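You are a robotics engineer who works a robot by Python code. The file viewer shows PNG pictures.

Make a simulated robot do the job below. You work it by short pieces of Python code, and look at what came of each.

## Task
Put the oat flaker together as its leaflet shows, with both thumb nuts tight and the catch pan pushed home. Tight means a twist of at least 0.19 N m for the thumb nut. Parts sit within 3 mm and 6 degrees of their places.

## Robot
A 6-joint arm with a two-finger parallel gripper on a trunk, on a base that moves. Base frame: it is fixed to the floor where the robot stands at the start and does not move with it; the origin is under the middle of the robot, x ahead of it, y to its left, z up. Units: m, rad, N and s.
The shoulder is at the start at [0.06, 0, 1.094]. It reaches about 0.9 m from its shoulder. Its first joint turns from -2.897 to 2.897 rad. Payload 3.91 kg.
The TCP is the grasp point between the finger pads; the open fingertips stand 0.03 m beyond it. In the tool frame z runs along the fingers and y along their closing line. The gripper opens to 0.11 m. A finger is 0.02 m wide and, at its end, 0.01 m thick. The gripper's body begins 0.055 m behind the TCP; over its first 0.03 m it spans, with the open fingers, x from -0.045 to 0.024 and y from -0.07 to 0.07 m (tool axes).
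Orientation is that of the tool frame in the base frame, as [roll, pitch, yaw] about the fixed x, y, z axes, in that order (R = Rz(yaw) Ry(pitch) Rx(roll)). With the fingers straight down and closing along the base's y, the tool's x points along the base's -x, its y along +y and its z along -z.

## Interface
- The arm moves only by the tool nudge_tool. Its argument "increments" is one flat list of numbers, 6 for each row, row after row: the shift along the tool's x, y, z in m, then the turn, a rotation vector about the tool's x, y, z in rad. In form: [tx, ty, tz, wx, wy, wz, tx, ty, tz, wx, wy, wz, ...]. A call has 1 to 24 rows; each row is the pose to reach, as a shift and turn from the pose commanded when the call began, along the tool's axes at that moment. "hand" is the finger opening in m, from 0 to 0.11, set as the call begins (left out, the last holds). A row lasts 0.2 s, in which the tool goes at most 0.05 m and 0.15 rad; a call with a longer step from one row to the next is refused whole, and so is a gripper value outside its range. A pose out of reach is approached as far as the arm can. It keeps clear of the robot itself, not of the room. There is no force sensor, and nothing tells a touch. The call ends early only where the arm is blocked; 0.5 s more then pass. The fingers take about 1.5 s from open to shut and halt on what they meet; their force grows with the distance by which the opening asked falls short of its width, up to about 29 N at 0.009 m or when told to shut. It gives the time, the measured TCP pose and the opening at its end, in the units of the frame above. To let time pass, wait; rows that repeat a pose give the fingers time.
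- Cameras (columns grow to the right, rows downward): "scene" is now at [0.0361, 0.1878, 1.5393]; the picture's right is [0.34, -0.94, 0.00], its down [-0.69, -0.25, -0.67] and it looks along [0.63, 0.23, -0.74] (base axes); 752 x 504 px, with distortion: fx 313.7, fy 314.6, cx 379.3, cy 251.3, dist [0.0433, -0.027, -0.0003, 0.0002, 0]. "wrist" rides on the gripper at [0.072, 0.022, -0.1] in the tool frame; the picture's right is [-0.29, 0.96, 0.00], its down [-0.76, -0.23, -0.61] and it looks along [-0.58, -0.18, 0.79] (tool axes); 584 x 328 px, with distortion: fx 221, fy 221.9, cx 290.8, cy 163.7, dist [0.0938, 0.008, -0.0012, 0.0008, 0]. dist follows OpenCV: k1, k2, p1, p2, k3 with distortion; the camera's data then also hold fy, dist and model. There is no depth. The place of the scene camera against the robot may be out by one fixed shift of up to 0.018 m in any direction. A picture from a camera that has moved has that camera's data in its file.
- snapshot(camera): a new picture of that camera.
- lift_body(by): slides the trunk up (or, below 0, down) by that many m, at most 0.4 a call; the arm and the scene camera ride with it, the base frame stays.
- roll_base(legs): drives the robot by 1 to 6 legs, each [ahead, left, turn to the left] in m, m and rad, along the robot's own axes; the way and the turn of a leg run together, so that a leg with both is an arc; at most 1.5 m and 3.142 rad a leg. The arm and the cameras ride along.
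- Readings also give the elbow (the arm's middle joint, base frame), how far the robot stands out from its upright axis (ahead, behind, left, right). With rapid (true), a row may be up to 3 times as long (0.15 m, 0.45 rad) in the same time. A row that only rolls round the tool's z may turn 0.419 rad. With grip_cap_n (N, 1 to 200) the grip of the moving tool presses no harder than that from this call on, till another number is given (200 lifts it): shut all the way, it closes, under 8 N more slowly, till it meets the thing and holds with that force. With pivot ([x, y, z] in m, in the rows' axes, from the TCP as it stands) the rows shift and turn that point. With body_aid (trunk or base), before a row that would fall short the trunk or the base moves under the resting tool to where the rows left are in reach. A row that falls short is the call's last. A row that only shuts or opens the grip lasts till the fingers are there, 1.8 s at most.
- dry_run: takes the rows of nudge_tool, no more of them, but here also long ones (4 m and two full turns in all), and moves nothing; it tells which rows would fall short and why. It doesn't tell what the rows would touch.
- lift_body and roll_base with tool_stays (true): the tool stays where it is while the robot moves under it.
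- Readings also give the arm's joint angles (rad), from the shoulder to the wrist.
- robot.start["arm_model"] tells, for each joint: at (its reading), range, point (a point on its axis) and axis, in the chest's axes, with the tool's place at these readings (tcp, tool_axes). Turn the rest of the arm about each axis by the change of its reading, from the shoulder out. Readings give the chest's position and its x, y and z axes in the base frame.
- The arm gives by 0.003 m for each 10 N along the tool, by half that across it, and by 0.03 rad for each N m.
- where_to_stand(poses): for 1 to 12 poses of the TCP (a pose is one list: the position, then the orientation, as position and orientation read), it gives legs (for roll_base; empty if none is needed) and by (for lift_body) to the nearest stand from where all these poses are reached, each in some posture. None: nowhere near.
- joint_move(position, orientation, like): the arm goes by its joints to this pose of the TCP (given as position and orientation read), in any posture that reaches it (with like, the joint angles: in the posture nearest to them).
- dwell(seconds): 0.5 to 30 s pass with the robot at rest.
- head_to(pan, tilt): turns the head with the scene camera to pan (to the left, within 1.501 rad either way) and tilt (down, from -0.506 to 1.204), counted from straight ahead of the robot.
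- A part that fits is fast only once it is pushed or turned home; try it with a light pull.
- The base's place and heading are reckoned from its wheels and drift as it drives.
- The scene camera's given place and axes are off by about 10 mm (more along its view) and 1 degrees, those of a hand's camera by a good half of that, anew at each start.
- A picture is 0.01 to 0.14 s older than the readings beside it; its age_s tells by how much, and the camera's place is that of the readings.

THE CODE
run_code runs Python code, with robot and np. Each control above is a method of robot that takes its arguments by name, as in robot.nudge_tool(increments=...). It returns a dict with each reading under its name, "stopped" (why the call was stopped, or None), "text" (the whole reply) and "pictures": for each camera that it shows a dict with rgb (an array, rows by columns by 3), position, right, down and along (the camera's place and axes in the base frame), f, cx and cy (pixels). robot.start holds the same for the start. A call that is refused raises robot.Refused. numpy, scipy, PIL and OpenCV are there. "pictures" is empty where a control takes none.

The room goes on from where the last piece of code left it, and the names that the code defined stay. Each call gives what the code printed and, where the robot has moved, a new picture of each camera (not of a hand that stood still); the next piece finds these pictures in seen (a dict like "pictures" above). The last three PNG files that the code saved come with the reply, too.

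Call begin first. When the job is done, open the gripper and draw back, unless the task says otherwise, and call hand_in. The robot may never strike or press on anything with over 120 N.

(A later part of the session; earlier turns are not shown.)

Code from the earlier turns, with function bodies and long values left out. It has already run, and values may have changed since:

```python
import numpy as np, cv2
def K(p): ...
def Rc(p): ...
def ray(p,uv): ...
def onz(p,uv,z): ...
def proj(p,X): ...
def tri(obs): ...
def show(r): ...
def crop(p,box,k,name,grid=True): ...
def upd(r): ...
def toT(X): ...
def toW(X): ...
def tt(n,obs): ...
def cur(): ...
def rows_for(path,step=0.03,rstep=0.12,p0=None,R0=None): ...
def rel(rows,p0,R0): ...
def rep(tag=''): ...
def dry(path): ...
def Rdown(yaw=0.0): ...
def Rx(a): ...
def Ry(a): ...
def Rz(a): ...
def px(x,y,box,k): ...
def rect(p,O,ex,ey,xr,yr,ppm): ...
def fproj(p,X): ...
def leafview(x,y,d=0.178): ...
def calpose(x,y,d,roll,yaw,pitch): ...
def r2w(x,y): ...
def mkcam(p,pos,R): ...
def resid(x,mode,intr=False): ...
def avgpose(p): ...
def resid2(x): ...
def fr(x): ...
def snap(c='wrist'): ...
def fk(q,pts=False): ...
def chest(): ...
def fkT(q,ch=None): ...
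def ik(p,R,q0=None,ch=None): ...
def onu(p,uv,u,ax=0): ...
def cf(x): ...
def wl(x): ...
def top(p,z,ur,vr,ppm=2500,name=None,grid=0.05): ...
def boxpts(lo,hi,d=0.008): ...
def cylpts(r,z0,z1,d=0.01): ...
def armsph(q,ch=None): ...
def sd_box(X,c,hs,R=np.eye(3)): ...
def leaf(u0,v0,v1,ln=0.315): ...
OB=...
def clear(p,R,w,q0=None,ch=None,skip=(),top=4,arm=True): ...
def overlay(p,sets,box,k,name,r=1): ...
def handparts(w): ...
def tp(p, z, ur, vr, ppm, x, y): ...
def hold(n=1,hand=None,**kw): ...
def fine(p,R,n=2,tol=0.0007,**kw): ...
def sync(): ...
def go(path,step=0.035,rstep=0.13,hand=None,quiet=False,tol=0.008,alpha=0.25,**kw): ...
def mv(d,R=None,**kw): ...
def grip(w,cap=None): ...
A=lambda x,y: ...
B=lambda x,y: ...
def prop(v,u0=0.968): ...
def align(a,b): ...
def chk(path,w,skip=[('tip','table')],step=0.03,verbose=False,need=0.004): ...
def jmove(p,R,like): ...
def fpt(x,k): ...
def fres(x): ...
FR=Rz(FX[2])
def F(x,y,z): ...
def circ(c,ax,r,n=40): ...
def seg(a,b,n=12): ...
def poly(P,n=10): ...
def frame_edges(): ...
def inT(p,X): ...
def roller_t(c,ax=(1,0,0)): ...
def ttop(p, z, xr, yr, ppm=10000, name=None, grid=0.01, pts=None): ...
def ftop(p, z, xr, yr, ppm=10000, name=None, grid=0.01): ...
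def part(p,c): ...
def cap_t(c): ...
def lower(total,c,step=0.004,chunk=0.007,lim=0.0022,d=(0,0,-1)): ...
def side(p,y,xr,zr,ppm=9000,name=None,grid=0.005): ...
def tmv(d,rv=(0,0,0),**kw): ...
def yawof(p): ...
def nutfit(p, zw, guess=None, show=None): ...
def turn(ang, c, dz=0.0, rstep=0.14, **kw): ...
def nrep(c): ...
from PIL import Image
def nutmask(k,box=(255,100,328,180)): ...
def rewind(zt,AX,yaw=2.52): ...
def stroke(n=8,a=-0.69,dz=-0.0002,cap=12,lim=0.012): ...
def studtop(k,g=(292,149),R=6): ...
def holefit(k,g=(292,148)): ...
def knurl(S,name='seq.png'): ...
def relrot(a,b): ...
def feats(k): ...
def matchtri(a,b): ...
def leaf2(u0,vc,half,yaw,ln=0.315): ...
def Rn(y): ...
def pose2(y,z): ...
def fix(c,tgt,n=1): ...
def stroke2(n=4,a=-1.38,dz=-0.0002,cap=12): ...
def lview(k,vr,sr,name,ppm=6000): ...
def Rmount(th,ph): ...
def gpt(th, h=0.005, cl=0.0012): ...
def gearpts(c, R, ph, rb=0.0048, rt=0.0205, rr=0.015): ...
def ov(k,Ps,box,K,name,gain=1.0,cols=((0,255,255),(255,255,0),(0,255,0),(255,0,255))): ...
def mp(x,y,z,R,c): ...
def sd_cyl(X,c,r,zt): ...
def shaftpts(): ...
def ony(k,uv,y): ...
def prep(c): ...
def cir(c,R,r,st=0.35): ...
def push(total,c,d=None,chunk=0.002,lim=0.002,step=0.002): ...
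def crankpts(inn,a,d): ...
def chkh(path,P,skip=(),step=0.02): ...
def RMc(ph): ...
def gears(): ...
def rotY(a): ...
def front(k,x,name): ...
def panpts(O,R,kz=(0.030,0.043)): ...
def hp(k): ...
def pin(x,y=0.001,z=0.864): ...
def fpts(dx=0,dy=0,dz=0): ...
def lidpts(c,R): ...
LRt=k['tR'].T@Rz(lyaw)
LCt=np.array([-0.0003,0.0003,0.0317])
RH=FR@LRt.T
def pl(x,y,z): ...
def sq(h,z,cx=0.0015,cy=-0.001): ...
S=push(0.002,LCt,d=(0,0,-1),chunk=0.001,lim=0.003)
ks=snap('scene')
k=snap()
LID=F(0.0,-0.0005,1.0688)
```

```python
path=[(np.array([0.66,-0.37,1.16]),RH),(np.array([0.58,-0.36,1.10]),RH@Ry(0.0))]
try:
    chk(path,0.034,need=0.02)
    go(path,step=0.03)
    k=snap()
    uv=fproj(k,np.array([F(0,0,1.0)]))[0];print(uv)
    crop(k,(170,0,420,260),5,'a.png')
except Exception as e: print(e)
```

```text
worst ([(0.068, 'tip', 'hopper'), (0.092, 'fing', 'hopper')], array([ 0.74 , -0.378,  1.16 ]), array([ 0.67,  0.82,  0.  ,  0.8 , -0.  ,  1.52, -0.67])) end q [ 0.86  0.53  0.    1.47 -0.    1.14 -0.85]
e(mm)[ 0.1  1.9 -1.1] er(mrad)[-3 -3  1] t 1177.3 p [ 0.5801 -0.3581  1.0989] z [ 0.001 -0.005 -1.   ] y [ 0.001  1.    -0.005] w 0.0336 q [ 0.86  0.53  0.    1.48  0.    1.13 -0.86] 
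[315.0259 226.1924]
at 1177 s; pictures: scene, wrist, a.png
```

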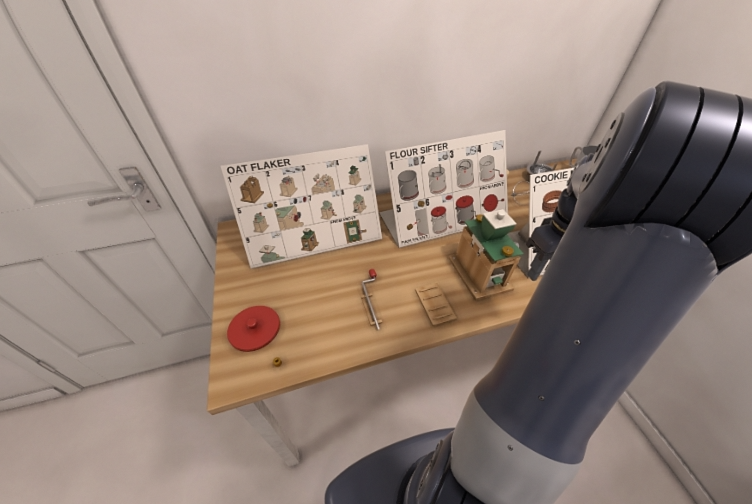

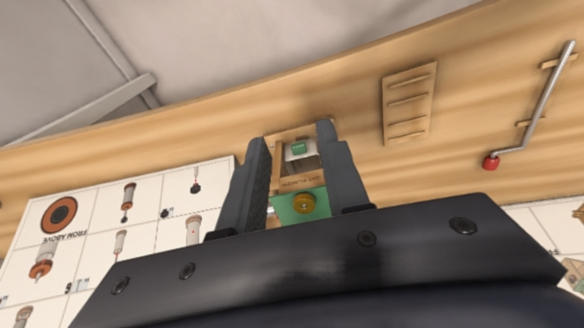

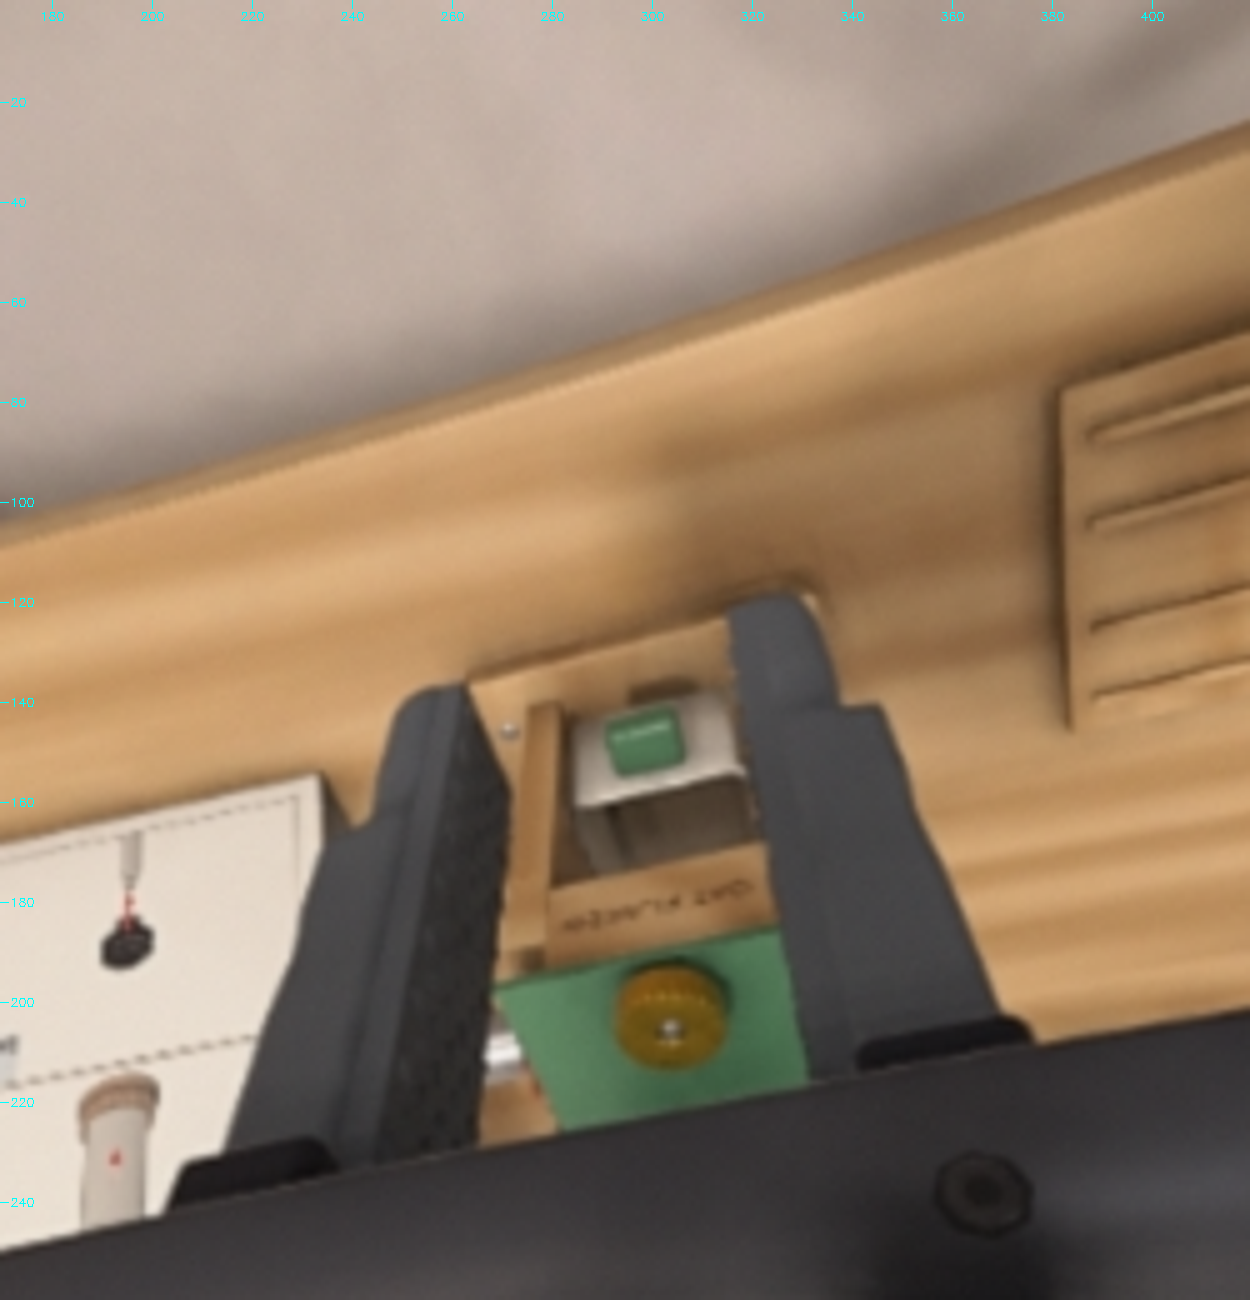

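```python
Rp=Ry(-np.radians(42))@RH
print(Rp[:,2])
path=[(np.array([0.62,-0.375,1.12]),Rp)]
try:
    chk(path,0.11,need=0.02)
    go(path,step=0.02,rstep=0.1,hand=0.11)
    robot.dwell(seconds=0.6)
    k=snap()
    uv=fproj(k,np.array([F(0,0,1.03)]))[0];print(uv,k['position'])
    u0,v0=int(uv[0]),int(uv[1])
    im=ov(k,[lidpts(LID,FR)],(u0-90,max(v0-130,0),u0+90,v0+70),7,None,gain=1.3)
    Image.fromarray(im[::-1,::-1]).save('a.png')
except Exception as e: print(e)
```

```text
[ 0.6675 -0.0014 -0.7446]
worst ([(0.102, 'tip', 'hopper'), (0.105, 'tip', 'frame')], array([ 0.62 , -0.375,  1.12 ]), array([ 1.06,  0.48,  0.  ,  1.66,  0.91,  0.83, -1.64])) end q [ 1.06  0.48  0.    1.66  0.91  0.83 -1.64]
e(mm)[ 0.6 -1.  -0.6] er(mrad)[-2  0  0] t 1179.4 p [ 0.6206 -0.376   1.1194] z [ 0.668 -0.003 -0.745] y [ 0.003  1.    -0.001] w 0.1095 q [ 1.06  0.48  0.    1.66  0.91  0.83 -1.64] 
[299.5625 117.0066] [ 0.4988 -0.354   1.1432]
at 1180 s; pictures: scene, wrist, a.png
```

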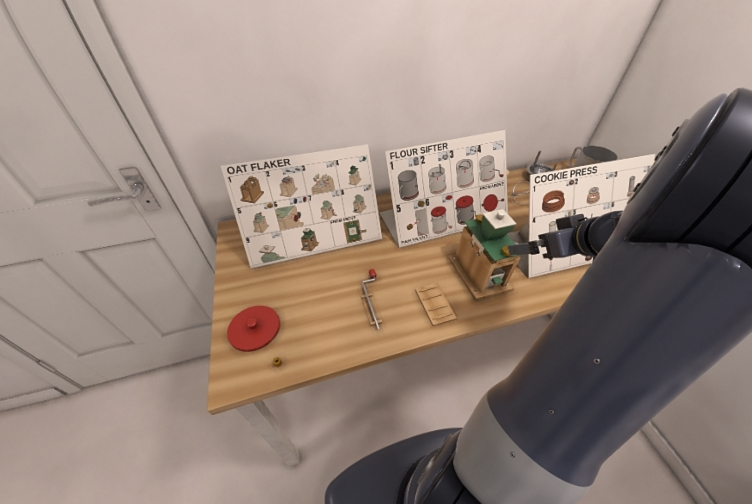

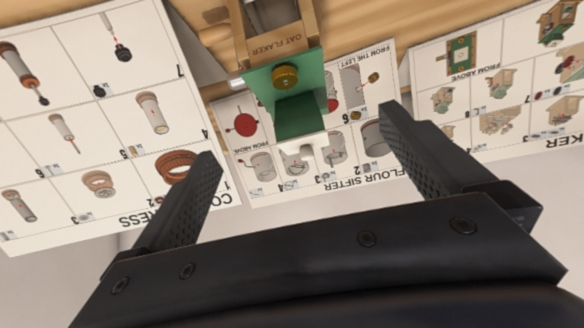

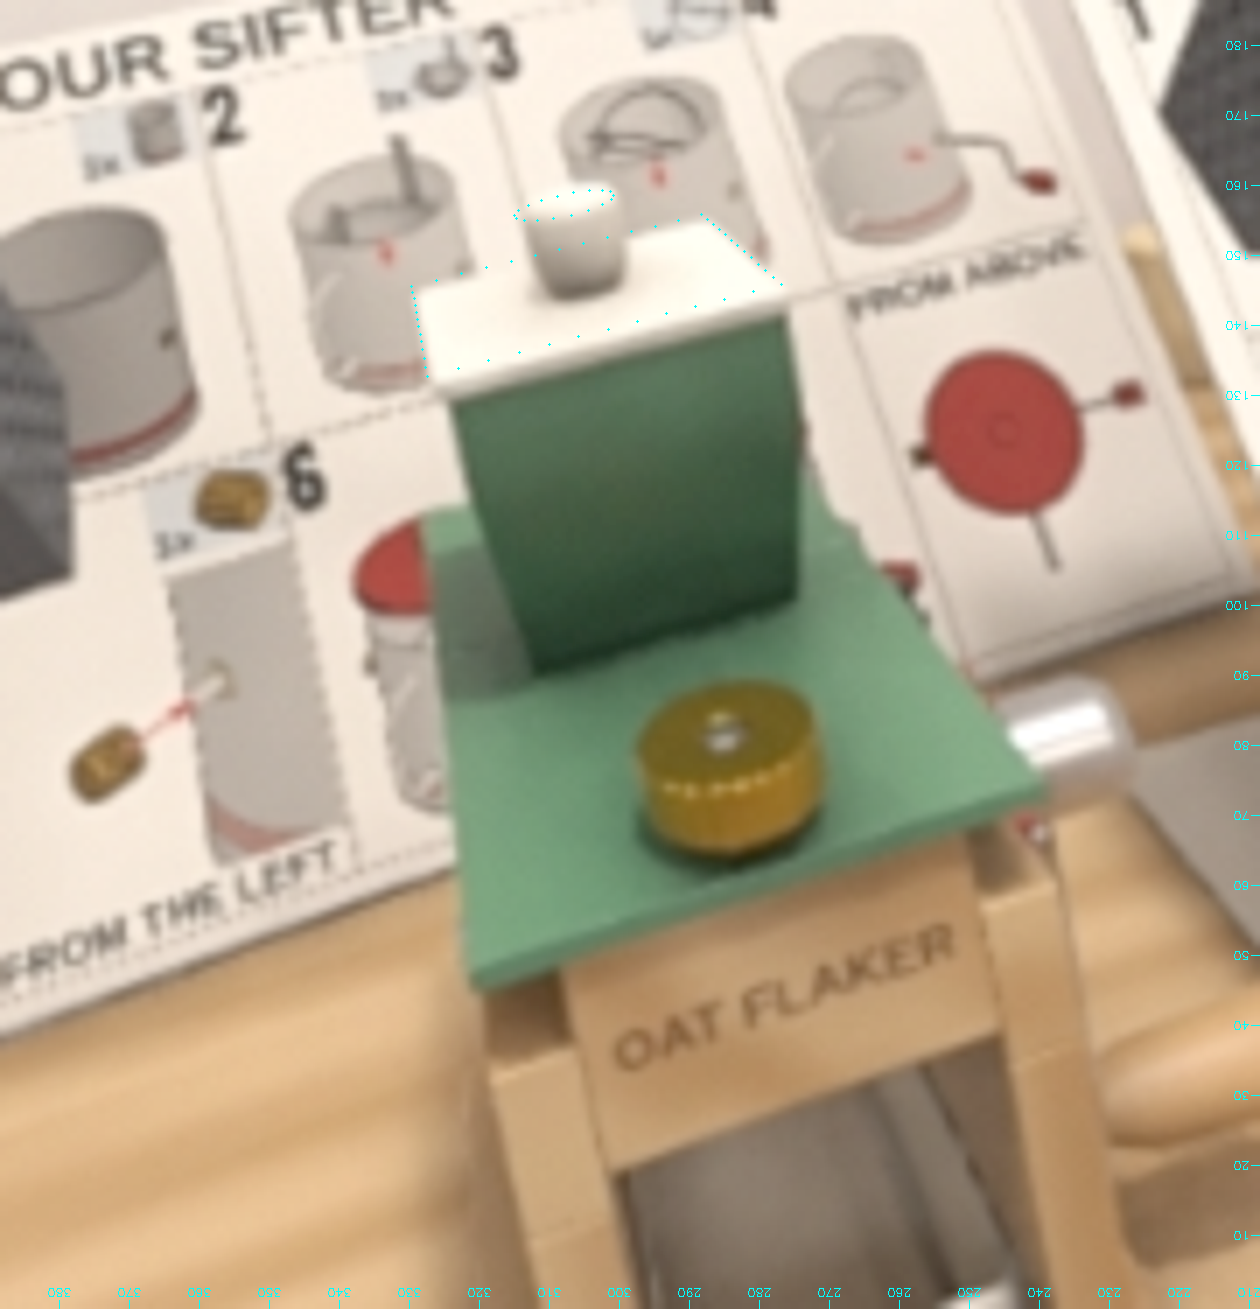

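```python
Rp2=Rz(np.radians(12))@Ry(-np.radians(25))@RH
path=[(np.array([0.61,-0.44,1.12]),Rp2)]
try:
    chk(path,0.11,need=0.025)
    go(path,step=0.02,rstep=0.1)
    k=snap()
    uv=fproj(k,np.array([F(0,-0.02,0.96)]))[0];print(uv,k['position'])
    u0,v0=int(uv[0]),int(uv[1])
    im=ov(k,[],(u0-90,max(v0-110,0),u0+90,v0+100),6,None,gain=1.3)
    Image.fromarray(im[::-1,::-1]).save('a.png')
    ks=snap('scene');crop(ks,(220,135,400,275),8,'b.png')
except Exception as e: print(e)
```

```text
worst ([(0.107, 'tip', 'hopper'), (0.109, 'tip', 'frame')], array([ 0.617, -0.397,  1.12 ]), array([ 1.07,  0.53,  0.  ,  1.53,  0.73,  0.92, -1.55])) end q [ 1.07  0.65  0.    1.27  0.46  1.13 -1.45]
e(mm)[ 1.1 -1.2 -1.2] er(mrad)[-1  3 -4] t 1181.8 p [ 0.6111 -0.4412  1.1188] z [ 0.409  0.083 -0.909] y [-0.201  0.98  -0.001] w 0.1095 q [ 1.07  0.65  0.    1.27  0.46  1.13 -1.45] 
[311.8268 119.4453] [ 0.4996 -0.442   1.1762]
at 1182 s; pictures: scene, wrist, a.png, b.png
```

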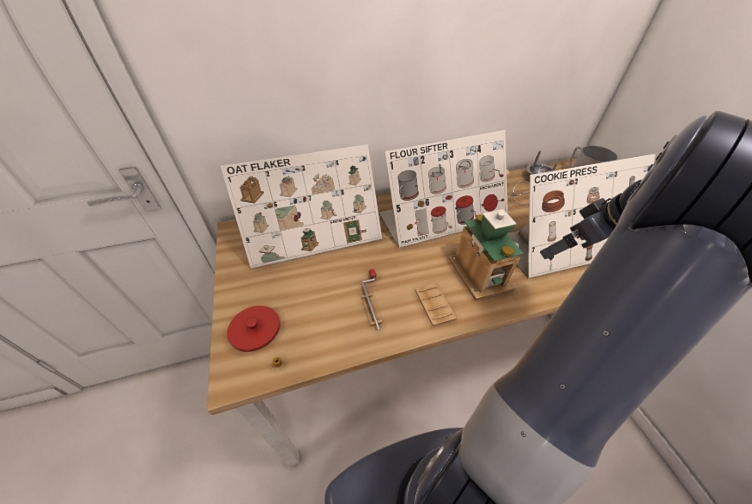

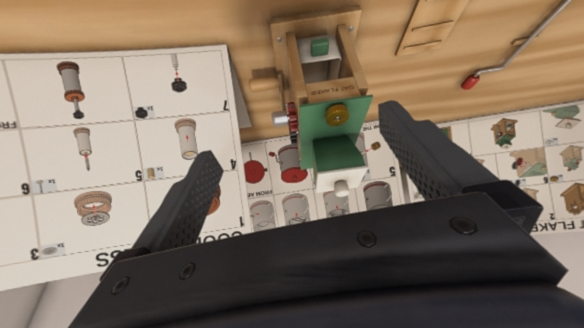

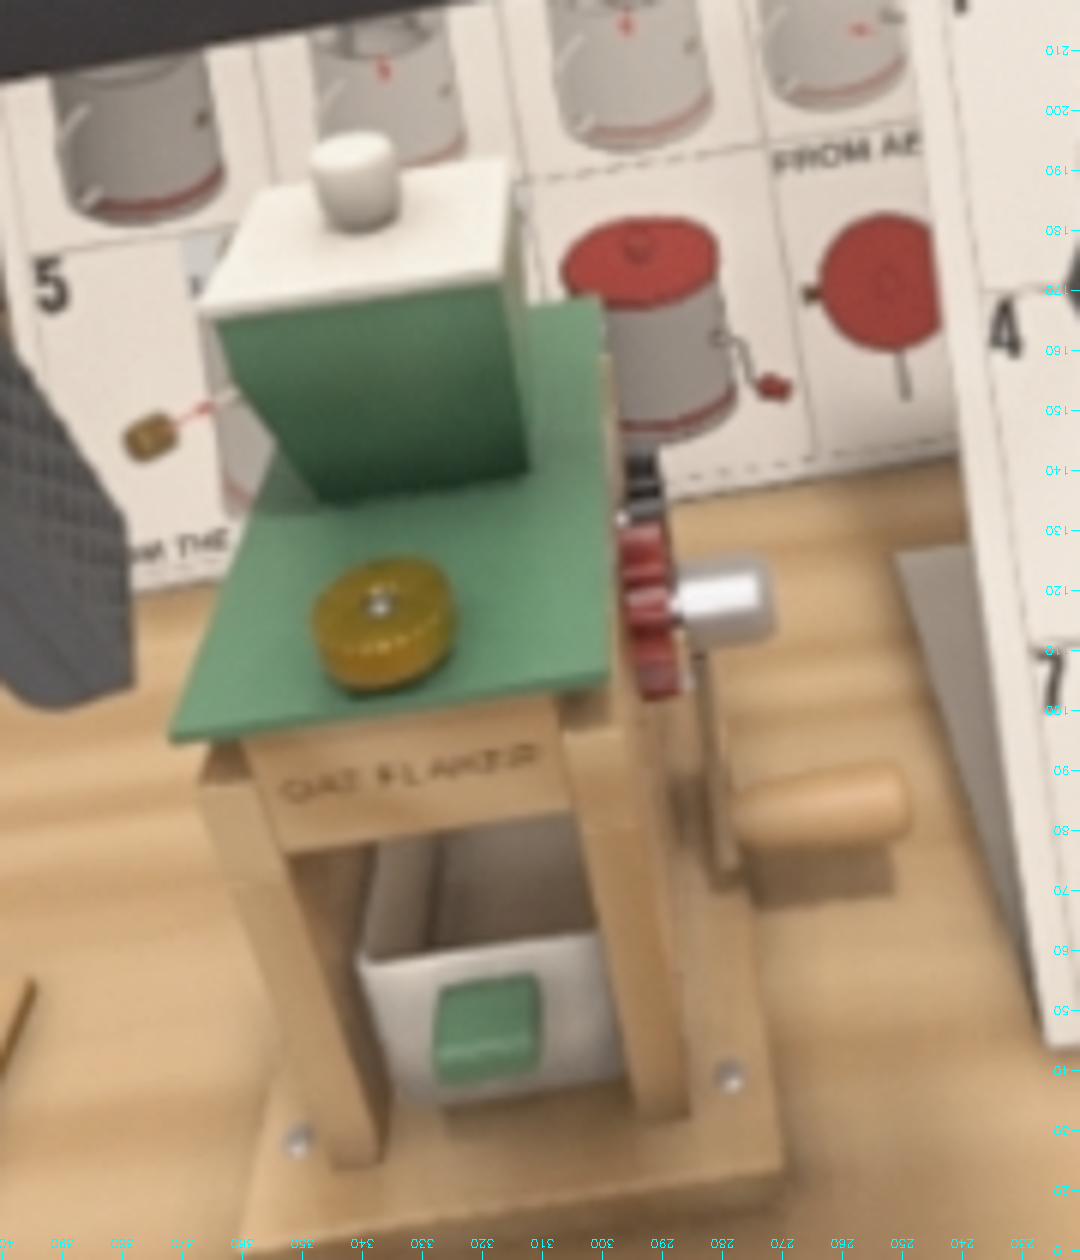

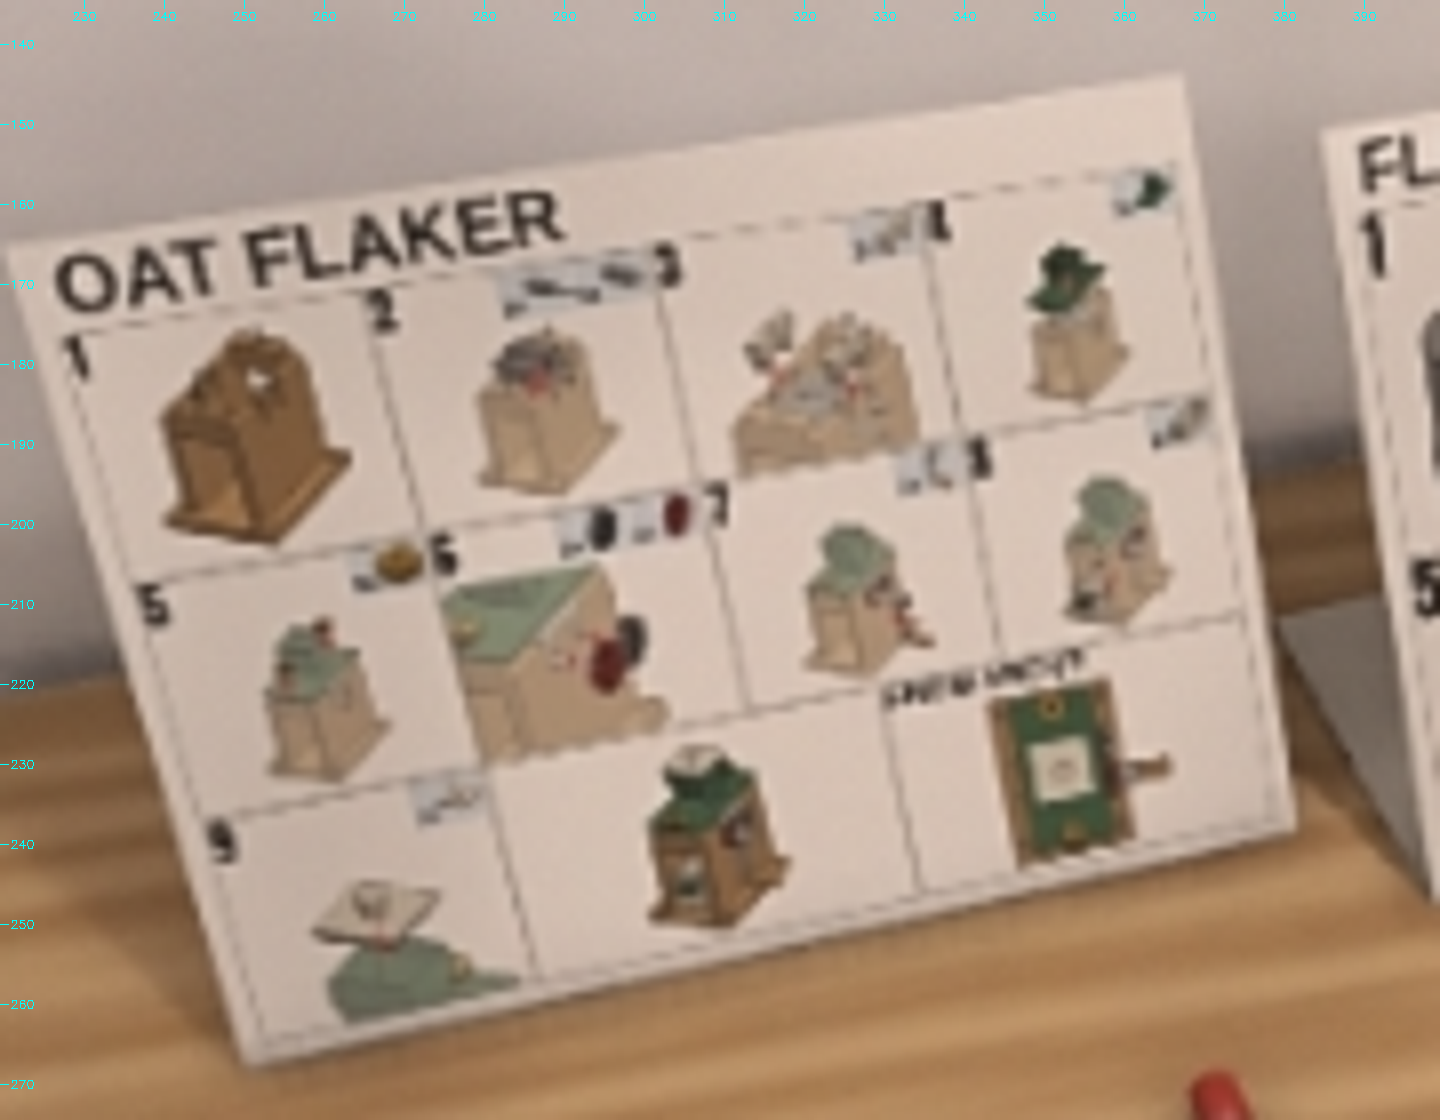

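```python
path=[(np.array([0.56,-0.40,1.18]),Rp2)]
try:
    chk(path,0.11,need=0.025)
    go(path,step=0.02,rstep=0.1)
except Exception as e: print(e)
r=robot.dwell(seconds=2.0);print(r['gripper_width'],r['stopped'])
ks=snap('scene');crop(ks,(430,190,550,310),8,'a.png')
```

```text
worst ([(0.139, 'tip', 'studs'), (0.141, 'tip', 'frame')], array([ 0.594, -0.427,  1.14 ]), array([ 1.08,  0.58,  0.  ,  1.32,  0.46,  1.15, -1.46])) end q [ 1.12  0.44  0.    1.4   0.45  1.23 -1.47]
e(mm)[ 0.1  1.8 -0.4] er(mrad)[ 0  1 -6] t 1183.9 p [ 0.5601 -0.3982  1.1796] z [ 0.411  0.084 -0.908] y [-0.199  0.98   0.001] w 0.1095 q [ 1.12  0.44  0.    1.41  0.45  1.22 -1.46] 
0.1095 None
at 1186 s; pictures: scene, wrist, a.png
```

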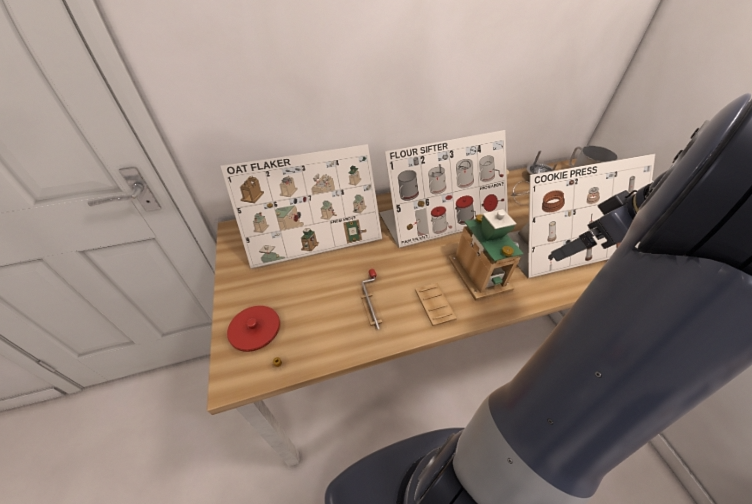

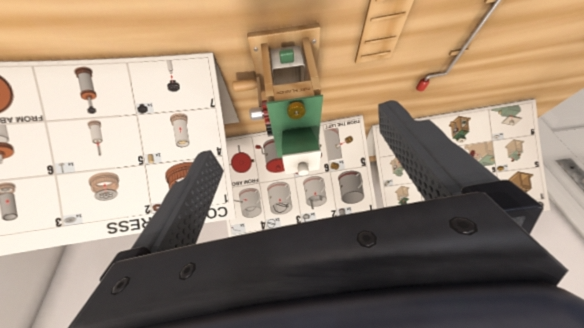

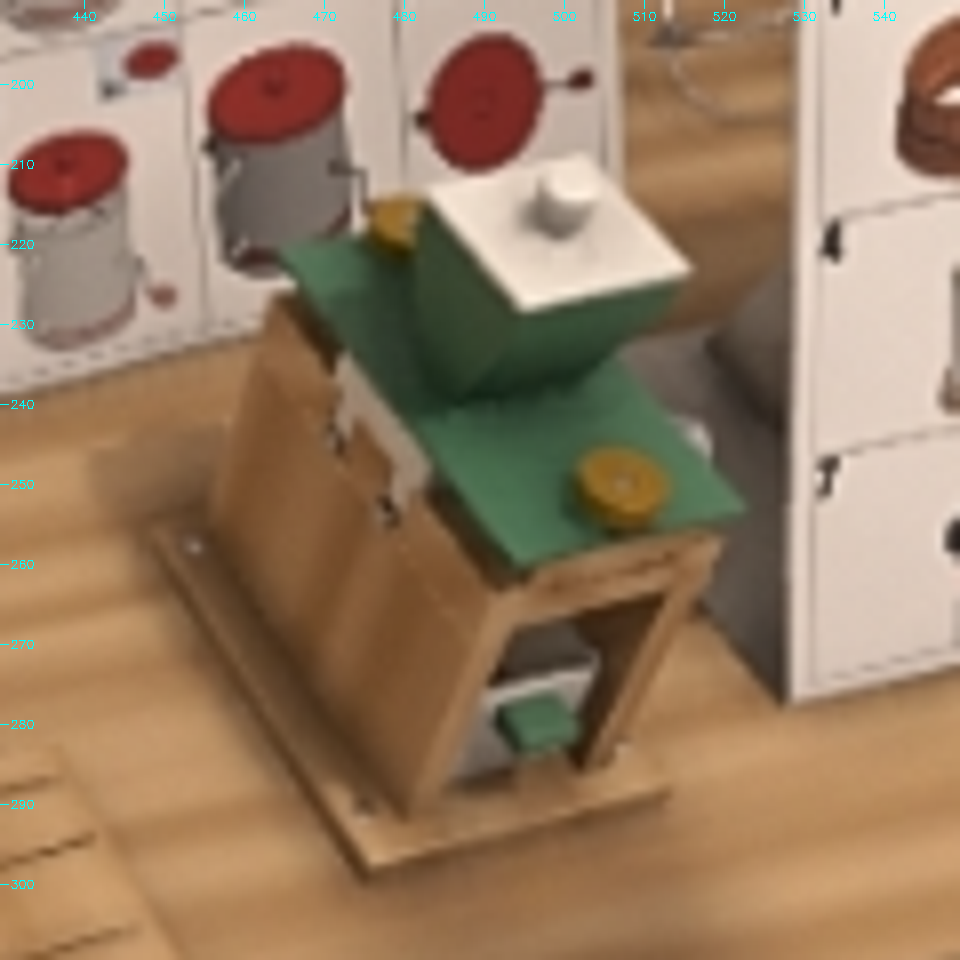

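Request:
hand_in()

```text
Handed in.
```

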